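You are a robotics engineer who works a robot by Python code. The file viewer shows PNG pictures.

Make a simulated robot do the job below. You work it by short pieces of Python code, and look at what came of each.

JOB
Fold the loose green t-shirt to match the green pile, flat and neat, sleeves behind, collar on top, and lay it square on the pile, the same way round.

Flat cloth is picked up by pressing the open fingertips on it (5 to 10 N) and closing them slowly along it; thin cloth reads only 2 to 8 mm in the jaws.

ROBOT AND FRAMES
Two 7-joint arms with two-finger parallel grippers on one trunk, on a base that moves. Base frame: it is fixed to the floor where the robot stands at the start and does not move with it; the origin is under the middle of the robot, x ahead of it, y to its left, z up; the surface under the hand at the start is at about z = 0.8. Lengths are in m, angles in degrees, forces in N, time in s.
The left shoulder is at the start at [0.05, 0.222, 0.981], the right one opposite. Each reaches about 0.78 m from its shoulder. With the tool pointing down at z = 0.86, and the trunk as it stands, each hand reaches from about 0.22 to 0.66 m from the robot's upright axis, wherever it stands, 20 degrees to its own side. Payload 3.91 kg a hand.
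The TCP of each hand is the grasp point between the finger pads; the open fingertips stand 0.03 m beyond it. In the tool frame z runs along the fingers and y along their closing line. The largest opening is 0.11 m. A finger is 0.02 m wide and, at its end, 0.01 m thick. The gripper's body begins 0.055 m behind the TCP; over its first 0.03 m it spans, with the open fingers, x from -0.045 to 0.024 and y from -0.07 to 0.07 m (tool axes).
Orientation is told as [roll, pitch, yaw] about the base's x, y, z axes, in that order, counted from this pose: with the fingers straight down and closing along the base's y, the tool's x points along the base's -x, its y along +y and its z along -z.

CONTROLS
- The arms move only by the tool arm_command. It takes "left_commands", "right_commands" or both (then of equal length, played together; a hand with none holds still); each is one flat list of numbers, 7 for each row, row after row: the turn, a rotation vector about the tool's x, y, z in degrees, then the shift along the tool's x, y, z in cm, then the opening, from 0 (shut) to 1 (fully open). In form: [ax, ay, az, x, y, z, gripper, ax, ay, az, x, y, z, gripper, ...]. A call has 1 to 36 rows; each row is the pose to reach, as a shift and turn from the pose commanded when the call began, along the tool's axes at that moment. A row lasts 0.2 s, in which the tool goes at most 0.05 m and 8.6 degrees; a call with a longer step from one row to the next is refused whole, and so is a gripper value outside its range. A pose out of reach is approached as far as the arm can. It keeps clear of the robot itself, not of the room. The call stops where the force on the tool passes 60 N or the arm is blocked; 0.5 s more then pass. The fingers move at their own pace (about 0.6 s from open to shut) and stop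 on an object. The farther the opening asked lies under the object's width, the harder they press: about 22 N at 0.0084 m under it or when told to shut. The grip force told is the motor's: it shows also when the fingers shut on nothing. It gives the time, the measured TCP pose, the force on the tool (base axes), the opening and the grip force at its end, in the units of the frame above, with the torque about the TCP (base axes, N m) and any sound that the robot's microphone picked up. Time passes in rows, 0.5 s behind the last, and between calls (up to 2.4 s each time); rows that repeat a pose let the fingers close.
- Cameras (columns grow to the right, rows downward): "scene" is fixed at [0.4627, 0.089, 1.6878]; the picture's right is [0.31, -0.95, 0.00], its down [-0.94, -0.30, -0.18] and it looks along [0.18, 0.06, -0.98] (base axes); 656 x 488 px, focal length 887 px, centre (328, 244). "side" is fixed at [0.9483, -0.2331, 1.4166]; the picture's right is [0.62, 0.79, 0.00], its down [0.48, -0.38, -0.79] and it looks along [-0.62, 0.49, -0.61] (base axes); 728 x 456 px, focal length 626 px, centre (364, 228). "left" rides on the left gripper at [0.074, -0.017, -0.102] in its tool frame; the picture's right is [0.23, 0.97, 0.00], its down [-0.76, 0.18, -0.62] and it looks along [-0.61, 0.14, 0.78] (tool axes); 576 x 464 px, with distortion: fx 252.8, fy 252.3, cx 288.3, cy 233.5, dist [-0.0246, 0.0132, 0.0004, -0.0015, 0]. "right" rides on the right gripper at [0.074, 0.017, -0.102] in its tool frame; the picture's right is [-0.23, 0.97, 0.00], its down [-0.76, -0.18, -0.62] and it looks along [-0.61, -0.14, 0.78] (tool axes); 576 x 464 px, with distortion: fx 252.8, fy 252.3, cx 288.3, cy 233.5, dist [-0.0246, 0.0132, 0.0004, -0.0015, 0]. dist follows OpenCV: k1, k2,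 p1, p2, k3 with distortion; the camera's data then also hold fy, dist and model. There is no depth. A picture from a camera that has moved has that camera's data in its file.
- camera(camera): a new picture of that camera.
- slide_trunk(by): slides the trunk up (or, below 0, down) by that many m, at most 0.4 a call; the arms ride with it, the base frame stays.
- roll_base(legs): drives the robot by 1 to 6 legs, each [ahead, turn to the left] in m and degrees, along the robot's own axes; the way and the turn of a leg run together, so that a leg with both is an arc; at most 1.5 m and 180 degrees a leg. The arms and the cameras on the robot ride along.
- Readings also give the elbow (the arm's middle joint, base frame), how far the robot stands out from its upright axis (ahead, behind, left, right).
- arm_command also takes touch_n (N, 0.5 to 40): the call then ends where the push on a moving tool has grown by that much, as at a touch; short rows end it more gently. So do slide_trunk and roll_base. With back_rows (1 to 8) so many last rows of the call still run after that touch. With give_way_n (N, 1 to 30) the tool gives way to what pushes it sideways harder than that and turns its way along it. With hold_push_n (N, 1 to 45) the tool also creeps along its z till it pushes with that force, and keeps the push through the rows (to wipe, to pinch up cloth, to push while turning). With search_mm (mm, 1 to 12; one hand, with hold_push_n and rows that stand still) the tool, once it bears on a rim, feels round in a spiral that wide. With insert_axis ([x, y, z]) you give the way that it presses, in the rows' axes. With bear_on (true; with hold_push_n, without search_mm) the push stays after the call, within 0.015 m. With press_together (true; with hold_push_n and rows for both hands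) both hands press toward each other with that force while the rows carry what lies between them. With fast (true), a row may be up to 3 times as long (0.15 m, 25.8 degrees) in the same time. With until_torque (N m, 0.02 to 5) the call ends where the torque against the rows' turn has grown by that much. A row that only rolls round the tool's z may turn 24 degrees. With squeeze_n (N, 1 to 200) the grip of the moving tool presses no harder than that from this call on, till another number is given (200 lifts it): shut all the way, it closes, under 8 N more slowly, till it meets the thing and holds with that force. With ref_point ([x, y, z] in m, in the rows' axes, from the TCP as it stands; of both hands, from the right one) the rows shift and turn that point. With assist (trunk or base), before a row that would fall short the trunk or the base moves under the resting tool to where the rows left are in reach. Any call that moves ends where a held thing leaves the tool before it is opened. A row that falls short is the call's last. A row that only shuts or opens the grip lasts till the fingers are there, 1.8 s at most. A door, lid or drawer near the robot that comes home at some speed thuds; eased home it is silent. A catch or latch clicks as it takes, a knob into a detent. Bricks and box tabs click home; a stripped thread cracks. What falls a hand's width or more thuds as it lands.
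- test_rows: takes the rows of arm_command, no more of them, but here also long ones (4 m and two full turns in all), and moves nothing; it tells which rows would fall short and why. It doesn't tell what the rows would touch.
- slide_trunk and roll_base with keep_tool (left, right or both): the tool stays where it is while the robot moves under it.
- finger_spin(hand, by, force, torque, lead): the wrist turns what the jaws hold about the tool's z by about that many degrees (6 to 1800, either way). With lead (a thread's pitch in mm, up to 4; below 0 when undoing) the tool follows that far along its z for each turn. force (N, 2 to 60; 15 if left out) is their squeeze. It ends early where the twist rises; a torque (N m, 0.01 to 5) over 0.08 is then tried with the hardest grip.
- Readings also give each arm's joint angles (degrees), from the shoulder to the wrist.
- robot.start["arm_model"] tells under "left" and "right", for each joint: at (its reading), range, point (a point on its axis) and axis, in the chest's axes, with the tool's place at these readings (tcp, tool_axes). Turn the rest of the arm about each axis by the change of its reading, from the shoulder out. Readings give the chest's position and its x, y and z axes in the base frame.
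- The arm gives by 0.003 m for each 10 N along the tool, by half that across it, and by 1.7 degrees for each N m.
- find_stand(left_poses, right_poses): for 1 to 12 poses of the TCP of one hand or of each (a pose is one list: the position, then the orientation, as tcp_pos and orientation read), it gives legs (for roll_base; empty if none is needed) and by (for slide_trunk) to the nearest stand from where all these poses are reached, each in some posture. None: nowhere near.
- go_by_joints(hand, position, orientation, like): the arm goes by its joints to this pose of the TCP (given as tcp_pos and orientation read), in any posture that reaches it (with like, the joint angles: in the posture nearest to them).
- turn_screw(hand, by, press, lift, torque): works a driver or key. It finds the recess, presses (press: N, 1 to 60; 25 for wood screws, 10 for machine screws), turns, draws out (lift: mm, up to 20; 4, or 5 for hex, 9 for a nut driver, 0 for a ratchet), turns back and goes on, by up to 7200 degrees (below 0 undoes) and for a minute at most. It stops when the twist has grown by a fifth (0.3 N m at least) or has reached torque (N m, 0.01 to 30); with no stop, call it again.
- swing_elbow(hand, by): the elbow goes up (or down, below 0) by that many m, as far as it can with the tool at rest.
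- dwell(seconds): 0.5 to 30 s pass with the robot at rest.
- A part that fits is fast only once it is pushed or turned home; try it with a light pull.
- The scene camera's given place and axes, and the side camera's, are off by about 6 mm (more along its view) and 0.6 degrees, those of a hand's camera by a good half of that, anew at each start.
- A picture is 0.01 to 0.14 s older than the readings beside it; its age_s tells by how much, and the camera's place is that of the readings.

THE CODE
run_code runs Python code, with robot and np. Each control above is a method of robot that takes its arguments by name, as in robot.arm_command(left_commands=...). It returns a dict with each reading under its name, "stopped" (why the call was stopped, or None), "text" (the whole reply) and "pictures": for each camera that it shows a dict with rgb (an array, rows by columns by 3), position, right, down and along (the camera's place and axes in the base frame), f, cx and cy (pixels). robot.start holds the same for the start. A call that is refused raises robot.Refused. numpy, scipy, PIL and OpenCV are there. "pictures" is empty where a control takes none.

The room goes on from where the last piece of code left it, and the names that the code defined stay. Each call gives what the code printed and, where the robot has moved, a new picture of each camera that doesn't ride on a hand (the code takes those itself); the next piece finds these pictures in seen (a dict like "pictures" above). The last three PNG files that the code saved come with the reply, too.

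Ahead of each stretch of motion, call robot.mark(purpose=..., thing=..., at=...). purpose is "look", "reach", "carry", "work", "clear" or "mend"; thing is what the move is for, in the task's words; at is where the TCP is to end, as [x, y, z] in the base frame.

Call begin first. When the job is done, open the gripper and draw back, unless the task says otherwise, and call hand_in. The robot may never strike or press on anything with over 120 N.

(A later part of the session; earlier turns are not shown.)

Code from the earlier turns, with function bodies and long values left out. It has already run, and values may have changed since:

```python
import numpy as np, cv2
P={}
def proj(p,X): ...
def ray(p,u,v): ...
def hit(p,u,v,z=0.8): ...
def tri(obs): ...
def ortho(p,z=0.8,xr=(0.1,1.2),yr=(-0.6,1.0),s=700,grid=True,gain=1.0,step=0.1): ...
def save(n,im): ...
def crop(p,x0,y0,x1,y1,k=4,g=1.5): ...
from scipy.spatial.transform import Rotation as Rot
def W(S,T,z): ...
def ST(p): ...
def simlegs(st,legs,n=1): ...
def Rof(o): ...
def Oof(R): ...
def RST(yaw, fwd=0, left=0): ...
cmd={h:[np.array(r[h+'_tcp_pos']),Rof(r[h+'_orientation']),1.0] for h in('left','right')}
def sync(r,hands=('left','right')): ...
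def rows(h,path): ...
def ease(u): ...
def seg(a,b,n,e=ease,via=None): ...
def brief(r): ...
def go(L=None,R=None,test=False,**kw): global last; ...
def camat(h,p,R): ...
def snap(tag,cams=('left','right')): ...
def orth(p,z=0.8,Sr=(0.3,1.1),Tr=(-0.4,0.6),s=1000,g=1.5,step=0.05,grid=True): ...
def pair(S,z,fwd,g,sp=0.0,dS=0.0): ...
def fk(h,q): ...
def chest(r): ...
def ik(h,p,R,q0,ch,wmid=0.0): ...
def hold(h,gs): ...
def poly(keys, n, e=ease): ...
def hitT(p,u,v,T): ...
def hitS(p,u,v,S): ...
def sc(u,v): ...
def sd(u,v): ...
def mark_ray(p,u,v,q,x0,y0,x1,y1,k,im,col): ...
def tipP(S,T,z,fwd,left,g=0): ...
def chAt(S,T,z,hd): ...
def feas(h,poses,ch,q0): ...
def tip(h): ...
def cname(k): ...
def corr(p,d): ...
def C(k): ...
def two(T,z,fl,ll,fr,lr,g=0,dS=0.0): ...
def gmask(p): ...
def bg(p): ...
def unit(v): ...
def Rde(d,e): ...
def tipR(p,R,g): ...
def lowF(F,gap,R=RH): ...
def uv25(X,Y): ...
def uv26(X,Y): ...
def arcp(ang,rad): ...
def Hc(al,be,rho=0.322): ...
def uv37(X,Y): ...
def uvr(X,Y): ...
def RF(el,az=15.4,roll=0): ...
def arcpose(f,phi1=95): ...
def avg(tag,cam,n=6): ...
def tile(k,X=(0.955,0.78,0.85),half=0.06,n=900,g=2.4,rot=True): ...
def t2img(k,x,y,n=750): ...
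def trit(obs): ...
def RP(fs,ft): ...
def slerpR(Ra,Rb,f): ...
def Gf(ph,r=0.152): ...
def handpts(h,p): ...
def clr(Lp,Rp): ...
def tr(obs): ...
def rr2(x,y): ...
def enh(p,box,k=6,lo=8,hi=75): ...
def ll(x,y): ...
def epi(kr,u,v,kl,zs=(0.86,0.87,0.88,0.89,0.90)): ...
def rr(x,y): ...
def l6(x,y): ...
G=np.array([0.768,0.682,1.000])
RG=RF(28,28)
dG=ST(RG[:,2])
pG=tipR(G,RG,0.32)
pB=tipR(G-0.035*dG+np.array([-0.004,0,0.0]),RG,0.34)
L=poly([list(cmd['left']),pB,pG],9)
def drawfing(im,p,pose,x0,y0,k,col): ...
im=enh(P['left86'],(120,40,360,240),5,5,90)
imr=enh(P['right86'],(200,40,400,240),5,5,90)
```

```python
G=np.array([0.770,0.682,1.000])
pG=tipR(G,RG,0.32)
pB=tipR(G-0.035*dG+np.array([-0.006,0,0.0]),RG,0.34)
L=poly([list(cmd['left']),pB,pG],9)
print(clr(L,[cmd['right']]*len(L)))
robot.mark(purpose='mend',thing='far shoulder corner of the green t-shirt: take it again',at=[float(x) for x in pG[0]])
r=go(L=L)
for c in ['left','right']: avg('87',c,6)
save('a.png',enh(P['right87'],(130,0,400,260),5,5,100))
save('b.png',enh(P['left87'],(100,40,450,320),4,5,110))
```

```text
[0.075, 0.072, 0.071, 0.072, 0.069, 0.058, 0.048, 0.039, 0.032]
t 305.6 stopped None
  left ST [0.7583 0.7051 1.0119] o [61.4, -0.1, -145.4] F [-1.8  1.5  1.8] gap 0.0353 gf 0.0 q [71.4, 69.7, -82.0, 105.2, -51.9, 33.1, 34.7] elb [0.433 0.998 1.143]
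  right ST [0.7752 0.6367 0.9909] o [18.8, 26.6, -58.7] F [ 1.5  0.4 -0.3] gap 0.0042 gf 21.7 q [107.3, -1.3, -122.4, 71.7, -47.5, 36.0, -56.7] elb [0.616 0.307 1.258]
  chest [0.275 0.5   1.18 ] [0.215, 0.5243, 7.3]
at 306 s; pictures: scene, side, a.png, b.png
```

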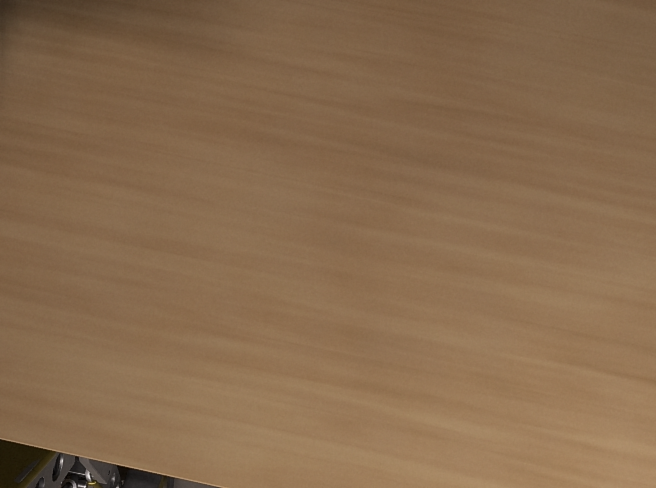

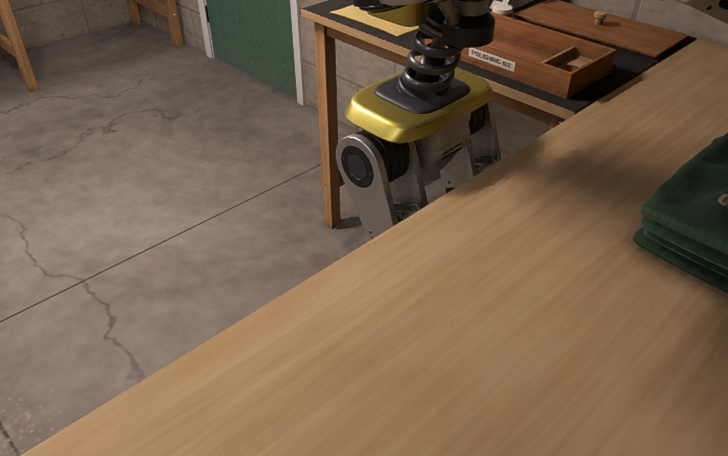

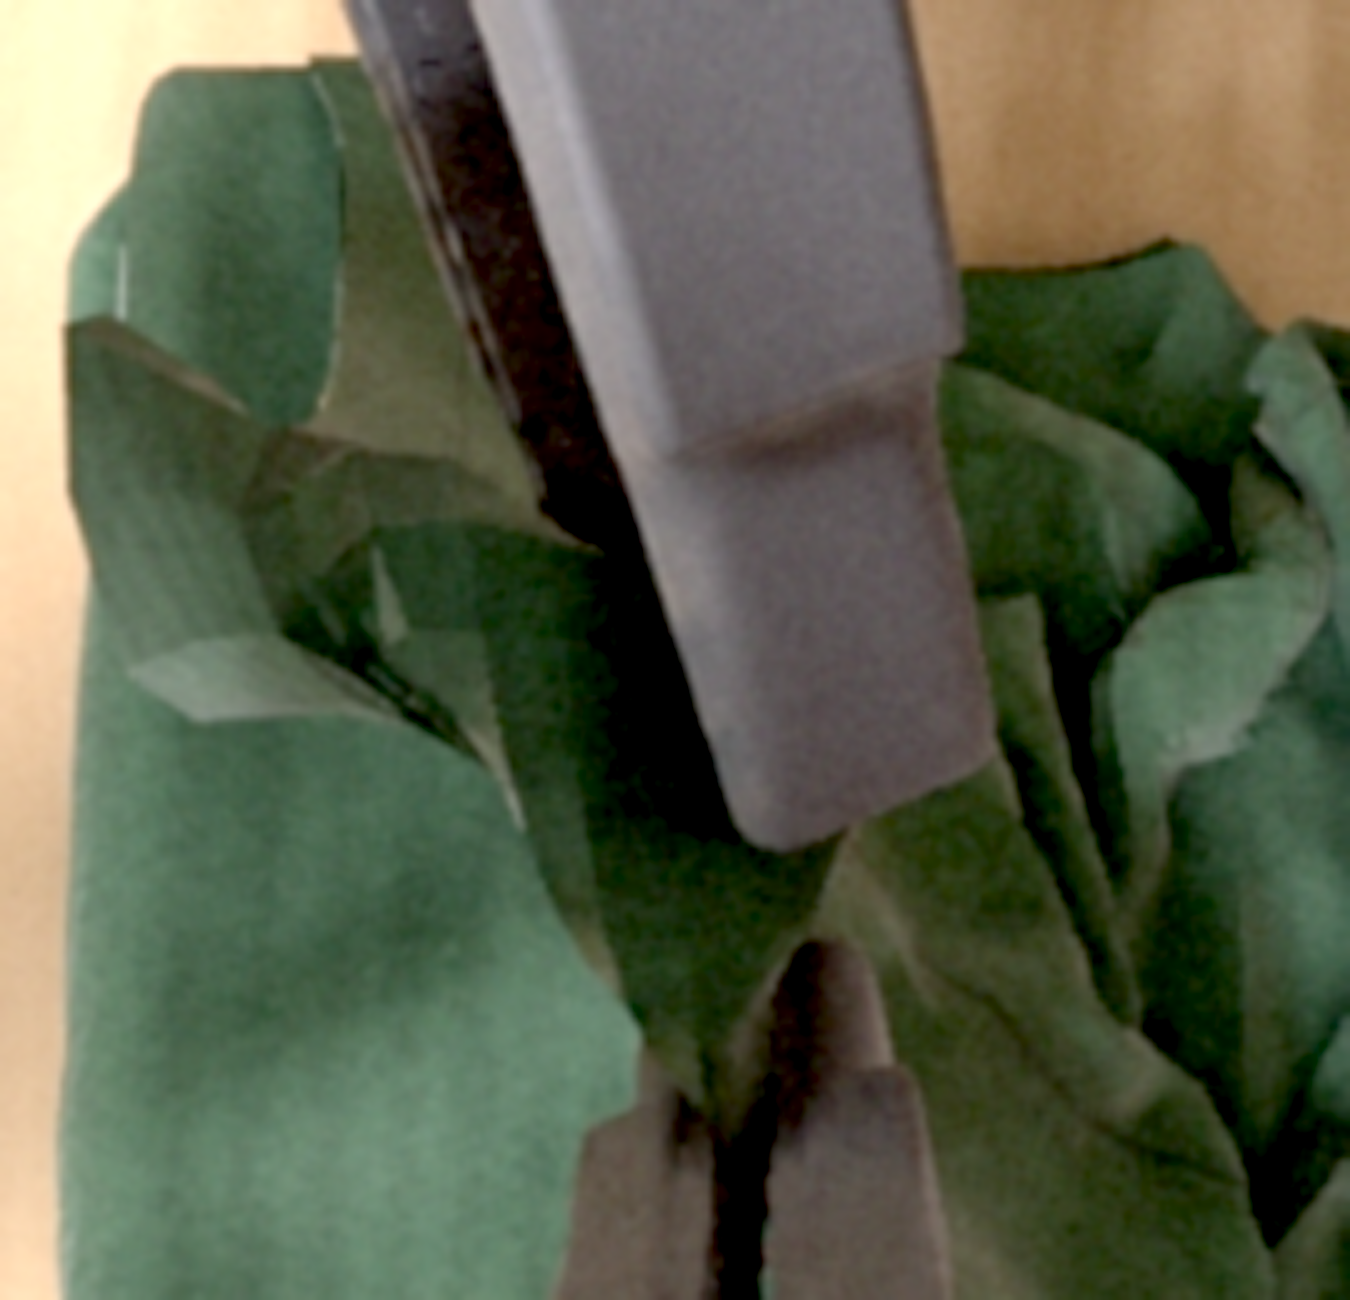

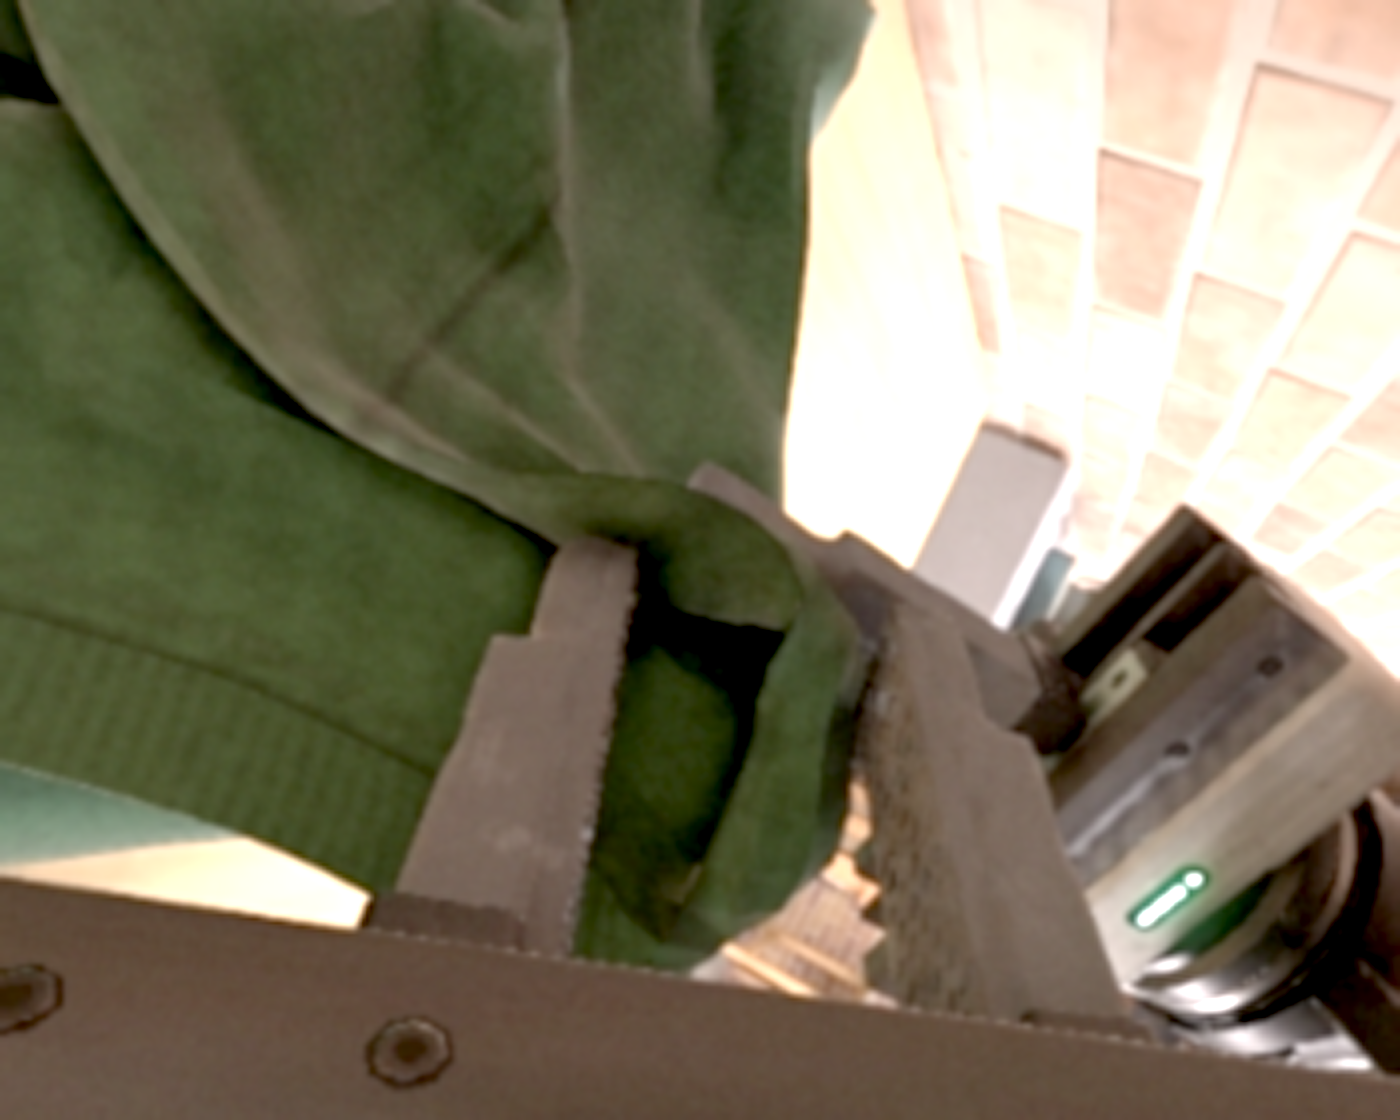

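```python
G2=G+0.003*dG+np.array([0,0,0.002])
pG2=tipR(G2,RG,0.0)
L=[tipR(G+0.002*dG,RG,0.22),tipR(G2,RG,0.1),pG2,pG2,pG2]
r=go(L=L)
for c in ['left','right']: avg('88',c,6)
save('a.png',enh(P['right88'],(130,0,400,260),5,5,100))
save('b.png',enh(P['left88'],(100,40,450,320),4,5,110))
```

```text
t 312.0 stopped None
  left ST [0.76   0.7022 1.0131] o [61.4, -0.1, -145.3] F [-1.5  0.8  2. ] gap 0.0032 gf 4.5 q [71.7, 69.3, -82.2, 105.2, -52.5, 32.9, 35.5] elb [0.436 0.997 1.143]
  right ST [0.7752 0.6367 0.9907] o [18.8, 26.5, -58.7] F [ 1.1  0.8 -0.3] gap 0.0042 gf 21.7 q [107.3, -1.3, -122.4, 71.7, -47.5, 36.0, -56.6] elb [0.616 0.307 1.258]
  chest [0.275 0.5   1.18 ] [0.215, 0.5243, 7.2]
at 312 s; pictures: scene, side, a.png, b.png
```

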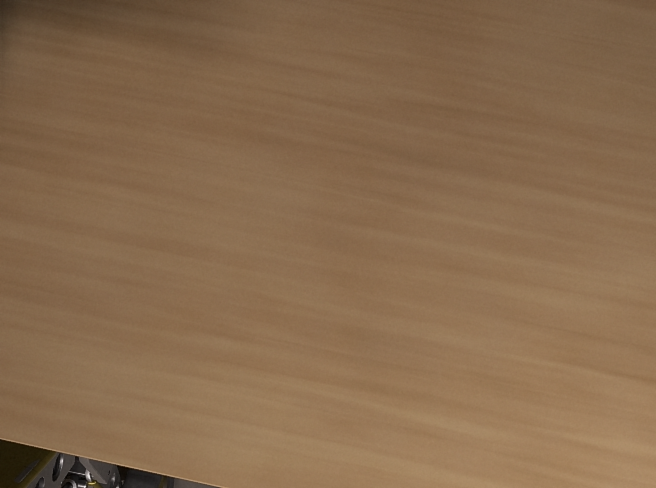

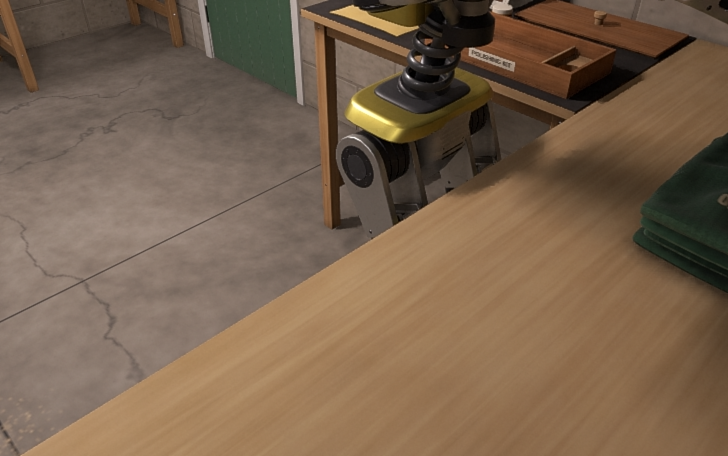

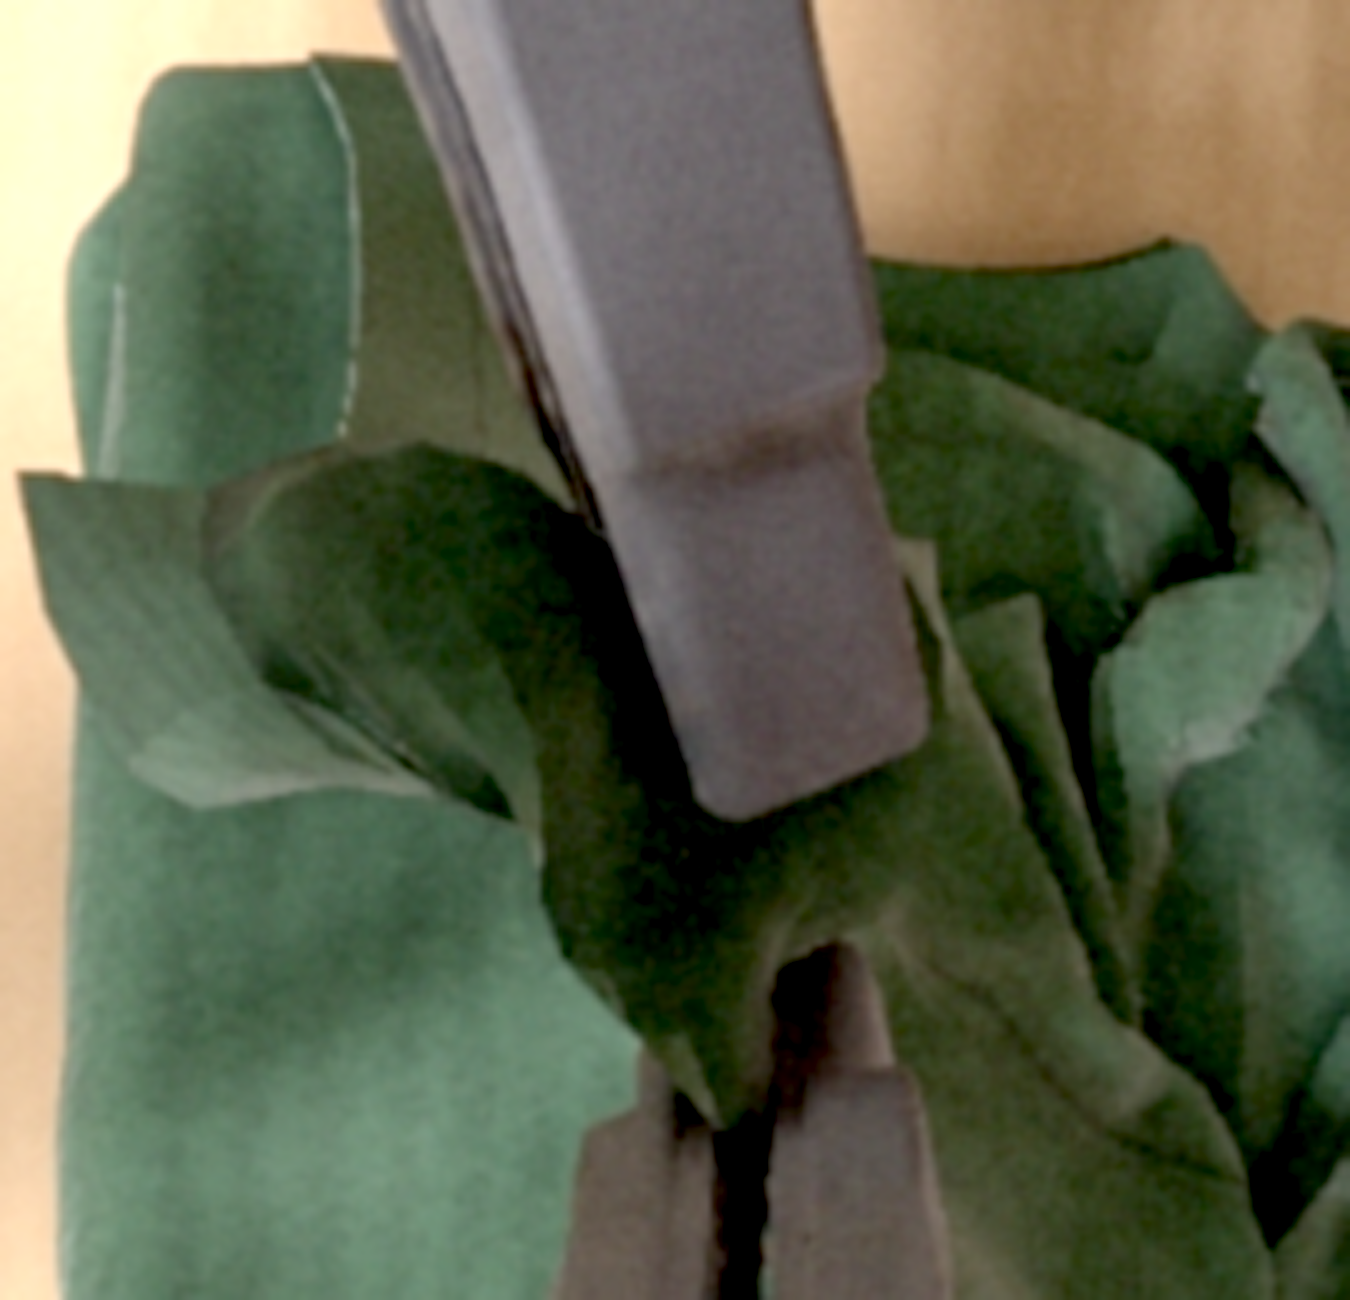

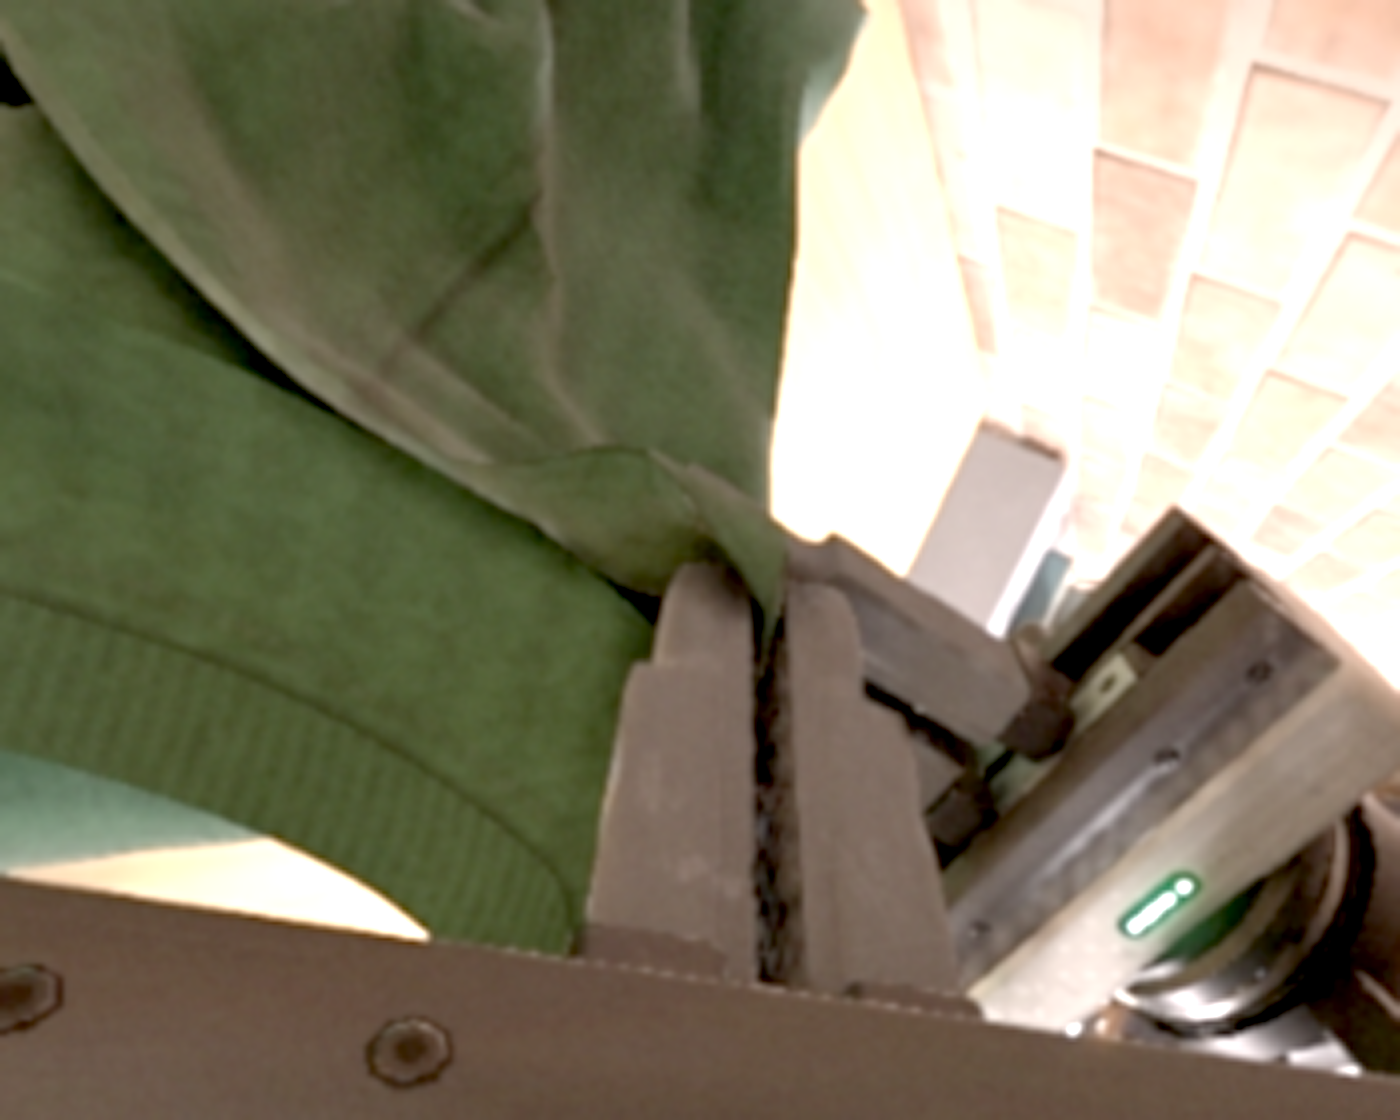

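```python
q=robot.camera(camera='left'); print([ (k,q[k]) for k in q if 'grip' in k or 'open' in k]); print(q['text'][:600])
print(np.round(ST(hit(P['right88'],134,94.5,1.005)),3))
cR=list(cmd['right']); dR=ST(cR[1][:,2]); print(dR, ST(cR[1][:,1]))
```

```text
[]
taken
[0.708 0.684 1.005]
[ 0.11286739  0.52247773 -0.84514967] [0.91830978 0.26996191 0.28953016]
at 312 s; pictures: none, as the robot has not moved
```

```python
r=robot.dwell(seconds=0.5); brief(r)
corn=[(0.67,0.47),(0.96,0.47),(0.96,0.80),(0.885,0.835),(0.74,0.835),(0.67,0.80),(0.815,0.47)]
for name,pose in [('a',[W(0.77,0.52,1.12),cR[1]]),('b',[W(0.79,0.50,1.10),RST(-75,5,22)]),('c',[W(0.80,0.47,1.10),RST(-80,8,25)]),('d',[W(0.745,0.64,1.15),RST(12,5,18)])]:
    try:
        pc=camat('right',pose+[0.2])
    except Exception as e:
        print(e); break
    print(name,np.round(ST(pc['position']),3),np.round(proj(pc,np.array([W(s,t,0.87) for s,t in corn]))).astype(int).tolist(), round(np.degrees(Rot.from_matrix(cR[1].T@pose[1]).magnitude())))
```

```text
t 312.6 stopped None
  left ST [0.76   0.7022 1.0131] o [61.4, -0.1, -145.3] F [-1.5  0.8  2. ] gap 0.0032 gf 4.3 q [71.7, 69.3, -82.2, 105.2, -52.5, 32.9, 35.5] elb [0.436 0.997 1.143]
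  right ST [0.7752 0.6367 0.9907] o [18.8, 26.5, -58.7] F [ 1.2  0.7 -0.3] gap 0.0042 gf 22.0 q [107.3, -1.3, -122.4, 71.7, -47.5, 36.0, -56.6] elb [0.616 0.307 1.258]
  chest [0.275 0.5   1.18 ] [0.215, 0.5243, 7.2]
camat() missing 1 required positional argument: 'R'
at 313 s; pictures: scene, side
```

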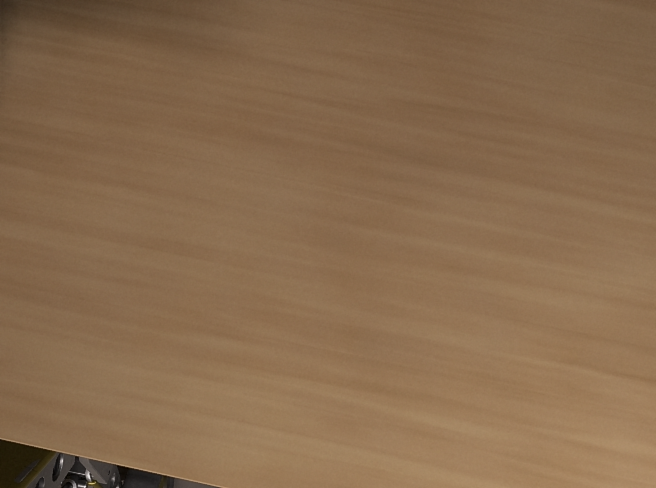

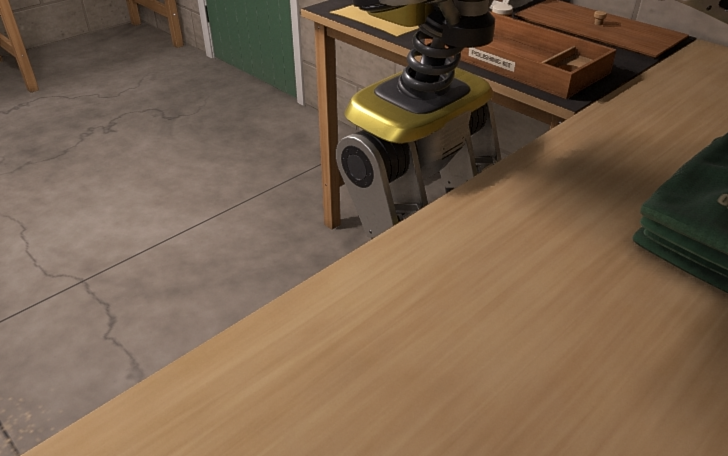

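```python
r=go(L=[list(cmd['left'])],squeeze_n=200)
print(r['text'][:1500])
```

```text
t 313.0 stopped None
  left ST [0.76   0.7022 1.0131] o [61.4, -0.1, -145.3] F [-1.6  0.8  2. ] gap 0.0032 gf 4.7 q [71.7, 69.3, -82.2, 105.2, -52.5, 32.9, 35.5] elb [0.436 0.997 1.143]
  right ST [0.7752 0.6367 0.9907] o [18.8, 26.5, -58.7] F [ 1.1  0.7 -0.3] gap 0.0042 gf 22.0 q [107.3, -1.3, -122.4, 71.7, -47.5, 36.0, -56.6] elb [0.616 0.307 1.258]
  chest [0.275 0.5   1.18 ] [0.215, 0.5243, 7.2]
time_s: 313.0
left_tcp_pos: [0.6797, 0.7802, 1.0131]
left_orientation: [61.4, -0.1, -145.3]
left_contact_force: [-1.7, 0.6, 2.0]
left_mean force: [-1.65, 0.64, 1.99]
left_wrist_torque: [-0.19, 0.17, 0.35]
left_finger_gap: 0.0032
left_grasp_force: 4.7
left_joint angles: [71.7, 69.3, -82.2, 105.2, -52.5, 32.9, 35.5]
left_elbow: [0.326, 1.038, 1.143]
right_tcp_pos: [0.7019, 0.7167, 0.9907]
right_orientation: [18.8, 26.5, -58.7]
right_contact_force: [1.0, 0.8, -0.3]
right_mean force: [1.08, 0.87, -0.27]
right_wrist_torque: [-0.1, 0.2, 0.09]
right_finger_gap: 0.0042
right_grasp_force: 22.0
right_joint angles: [107.3, -1.3, -122.4, 71.7, -47.5, 36.0, -56.6]
right_elbow: [0.579, 0.372, 1.258]
left joints allow a turn about the tool's z of: [220.0, -180.0]
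trunk travel left (down, up): [-0.421, 0.061]
robot x, y, heading: [0.215, 0.5243, 7.2]
stands out: [0.56, 0.29, 0.56, 0.29]
chest position: [0.2197, 0.5273, 1.1796]
chest axes: [[0.9922, 0.1245, 0.0], [-0.1245, 0.9922, 0.0], [0.0, 0.0, 1.0]]
stops so far: 1
at 313 s; pictures: scene, side
```

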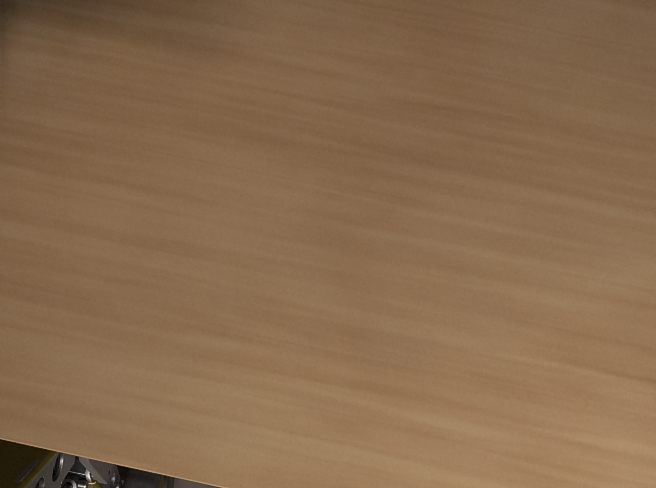

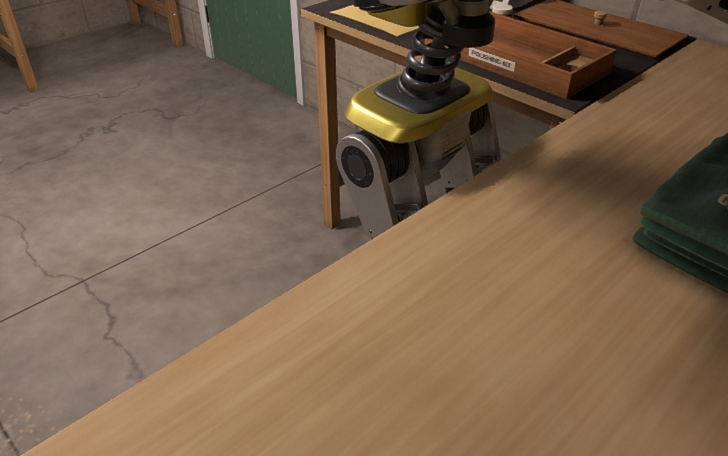

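```python
c0=list(cmd['left'])
r=go(L=[[c0[0],c0[1],0.14],[c0[0],c0[1],0.0]])
for c in ['left','right']: avg('89',c,4)
save('a.png',np.hstack([enh(P['right89'],(130,0,400,260),3,5,100),enh(P['left89'],(130,50,400,310),3,5,110)]))
```

```text
t 314.4 stopped None
  left ST [0.7603 0.7024 1.0131] o [61.5, -0.1, -145.8] F [-1.6  0.6  2. ] gap 0.0024 gf 22.5 q [71.5, 69.1, -81.8, 104.7, -51.8, 33.5, 34.6] elb [0.436 0.997 1.143]
  right ST [0.7752 0.6368 0.9905] o [18.8, 26.5, -58.7] F [ 1.   0.8 -0.3] gap 0.0042 gf 21.9 q [107.2, -1.4, -122.5, 71.7, -47.5, 36.0, -56.6] elb [0.616 0.307 1.257]
  chest [0.275 0.5   1.18 ] [0.215, 0.5243, 7.2]
at 315 s; pictures: scene, side, a.png
```

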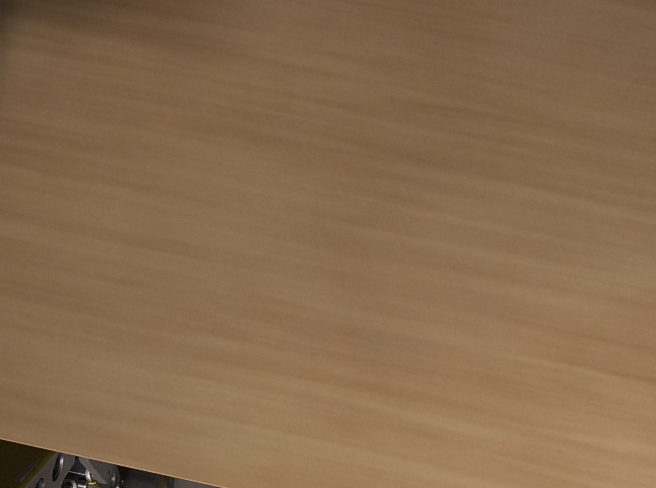

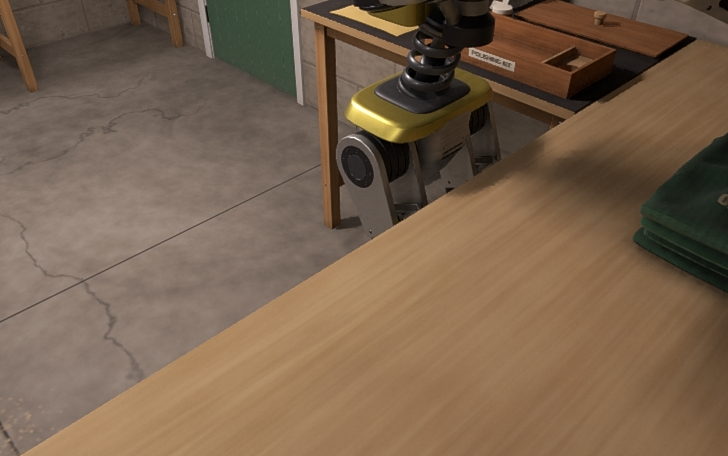

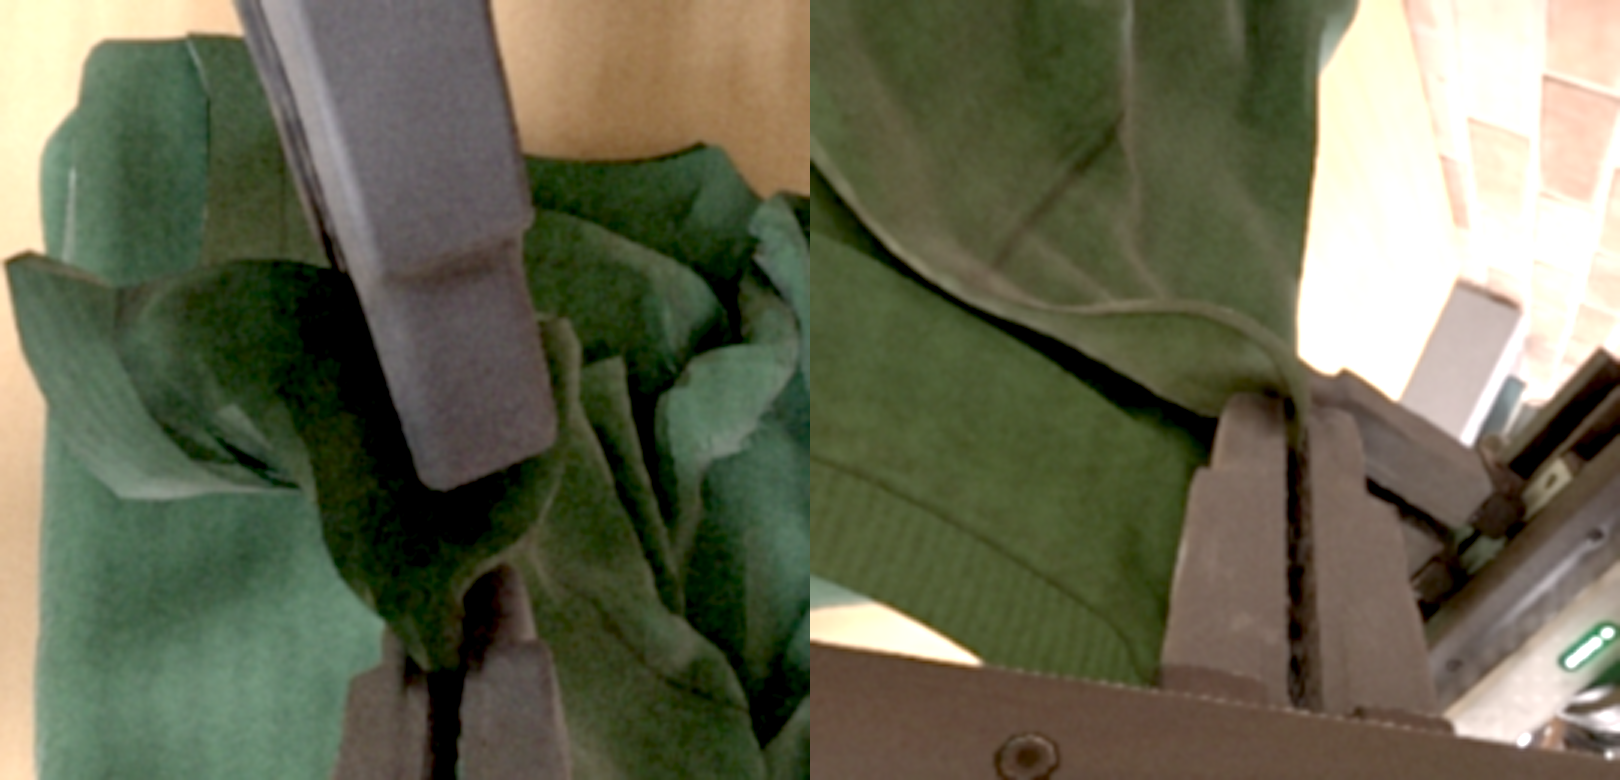

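```python
for name,pose in [('a',[W(0.77,0.52,1.12),cR[1]]),('b',[W(0.79,0.50,1.10),RST(-75,5,22)]),('c',[W(0.80,0.47,1.10),RST(-80,8,25)]),('e',[W(0.79,0.52,1.12),RST(-72,5,5)]),('f',[W(0.79,0.54,1.12),RST(-75,5,-5)]),('d',[W(0.745,0.64,1.15),RST(12,5,18)])]:
    pc=camat('right',pose[0],pose[1])
    print(name,np.round(ST(pc['position']),3),np.round(proj(pc,np.array([W(s,t,0.87) for s,t in corn]))).astype(int).tolist(), round(np.degrees(Rot.from_matrix(cR[1].T@pose[1]).magnitude())))
    Rp=seg(cR,pose+[0.2],14)
    print('   ',robot.test_rows(right_commands=rows('right',Rp))['text'][:200], min(clr([cmd['left']]*14,Rp)[3:]))
```

```text
a [0.746 0.531 1.244] [[185, 238], [372, 248], [397, 31], [353, -7], [250, -34], [193, -17], [285, 243]] 0
    every row is in reach 0.04
b [0.778 0.532 1.222] [[185, 206], [389, 203], [423, -97], [359, -154], [212, -174], [142, -128], [291, 204]] 12
    every row is in reach 0.048
c [0.79  0.496 1.224] [[175, 205], [382, 181], [376, -117], [307, -162], [165, -165], [104, -115], [282, 192]] 13
    every row is in reach 0.055
e [0.774 0.587 1.227] [[182, 159], [381, 168], [524, -295], [469, -538], [168, -747], [46, -516], [286, 164]] 27
    every row is in reach 0.044
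f [0.778 0.624 1.214] [[184, 145], [387, 146], [737, -812], [823, -2229], [-278, -3479], [-338, -1496], [289, 145]] 37
    every row is in reach 0.041
d [0.66  0.612 1.241] [[16, 14], [146, 238], [323, 200], [344, 163], [357, 71], [340, 7], [102, 161]] 82
    every row is in reach 0.01
at 315 s; pictures: scene, side
```

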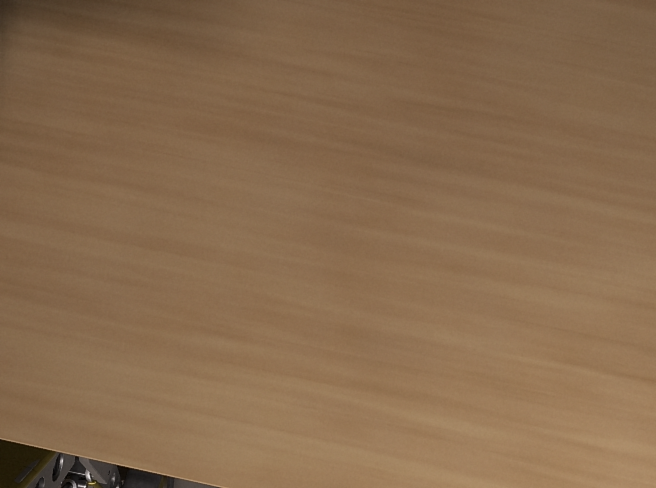

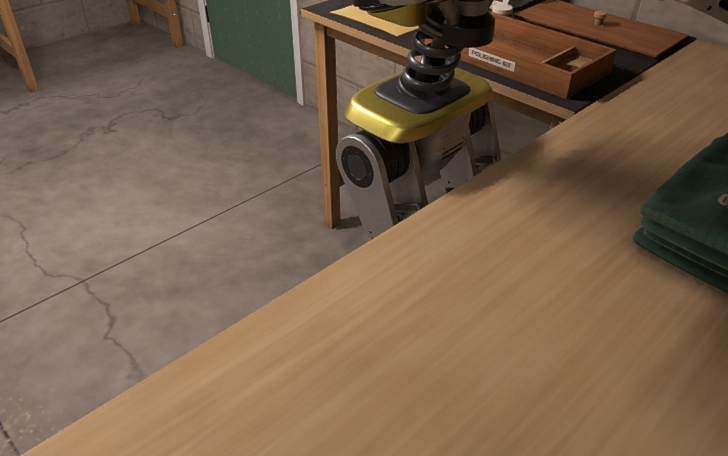

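```python
Rv=RST(-72,4,39); pv=W(0.79,0.535,1.13)
pc=camat('right',pv,Rv); print(np.round(ST(pc['position']),3),np.round(proj(pc,np.array([W(s,t,0.87) for s,t in corn]))).astype(int).tolist(), round(np.degrees(Rot.from_matrix(cR[1].T@Rv).magnitude())))
o1=[cR[0],cR[1],0.2]
o2=[cR[0]-0.045*cR[1][:,2],cR[1],0.28]
Rp=[o1]+poly([o1,o2,[W(0.775,0.565,1.08),slerpR(cR[1],Rv,0.5),0.6],[pv,Rv,0.9]],11)
print(robot.test_rows(right_commands=rows('right',Rp))['text'][:200], clr([cmd['left']]*len(Rp),Rp))
if min(clr([cmd['left']]*len(Rp),Rp))>0.022:
    robot.mark(purpose='clear',thing='top layer of the green t-shirt (right hand lets go)',at=[float(x) for x in pv])
    r=go(R=Rp)
    for c in ['left','right']: avg('90',c,6)
    save('a.png',crop(P['right90'],130,0,470,300,k=4,g=1.9))
    save('b.png',crop(P['left90'],0,0,450,320,k=3,g=1.9))
```

```text
[0.776 0.53  1.256] [[187, 274], [375, 275], [379, 71], [334, 45], [242, 35], [194, 53], [285, 274]] 9
every row is in reach [0.031, 0.031, 0.031, 0.033, 0.045, 0.063, 0.083, 0.101, 0.116, 0.129, 0.141, 0.147]
t 322.4 stopped None
  left ST [0.7601 0.7025 1.0129] o [61.4, -0.1, -145.8] F [-1.9  0.9  1.1] gap 0.0024 gf 22.4 q [71.6, 69.1, -81.8, 104.8, -51.9, 33.6, 34.8] elb [0.436 0.997 1.142]
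  right ST [0.7901 0.535  1.13  ] o [17.9, 35.7, -61.2] F [ 0.8  0.6 -1.9] gap 0.099 gf 0.0 q [116.7, 20.3, -112.6, 78.7, -38.2, 51.1, -64.1] elb [0.589 0.198 1.3  ]
  chest [0.275 0.5   1.179] [0.215, 0.5243, 7.3]
at 323 s; pictures: scene, side, a.png, b.png
```

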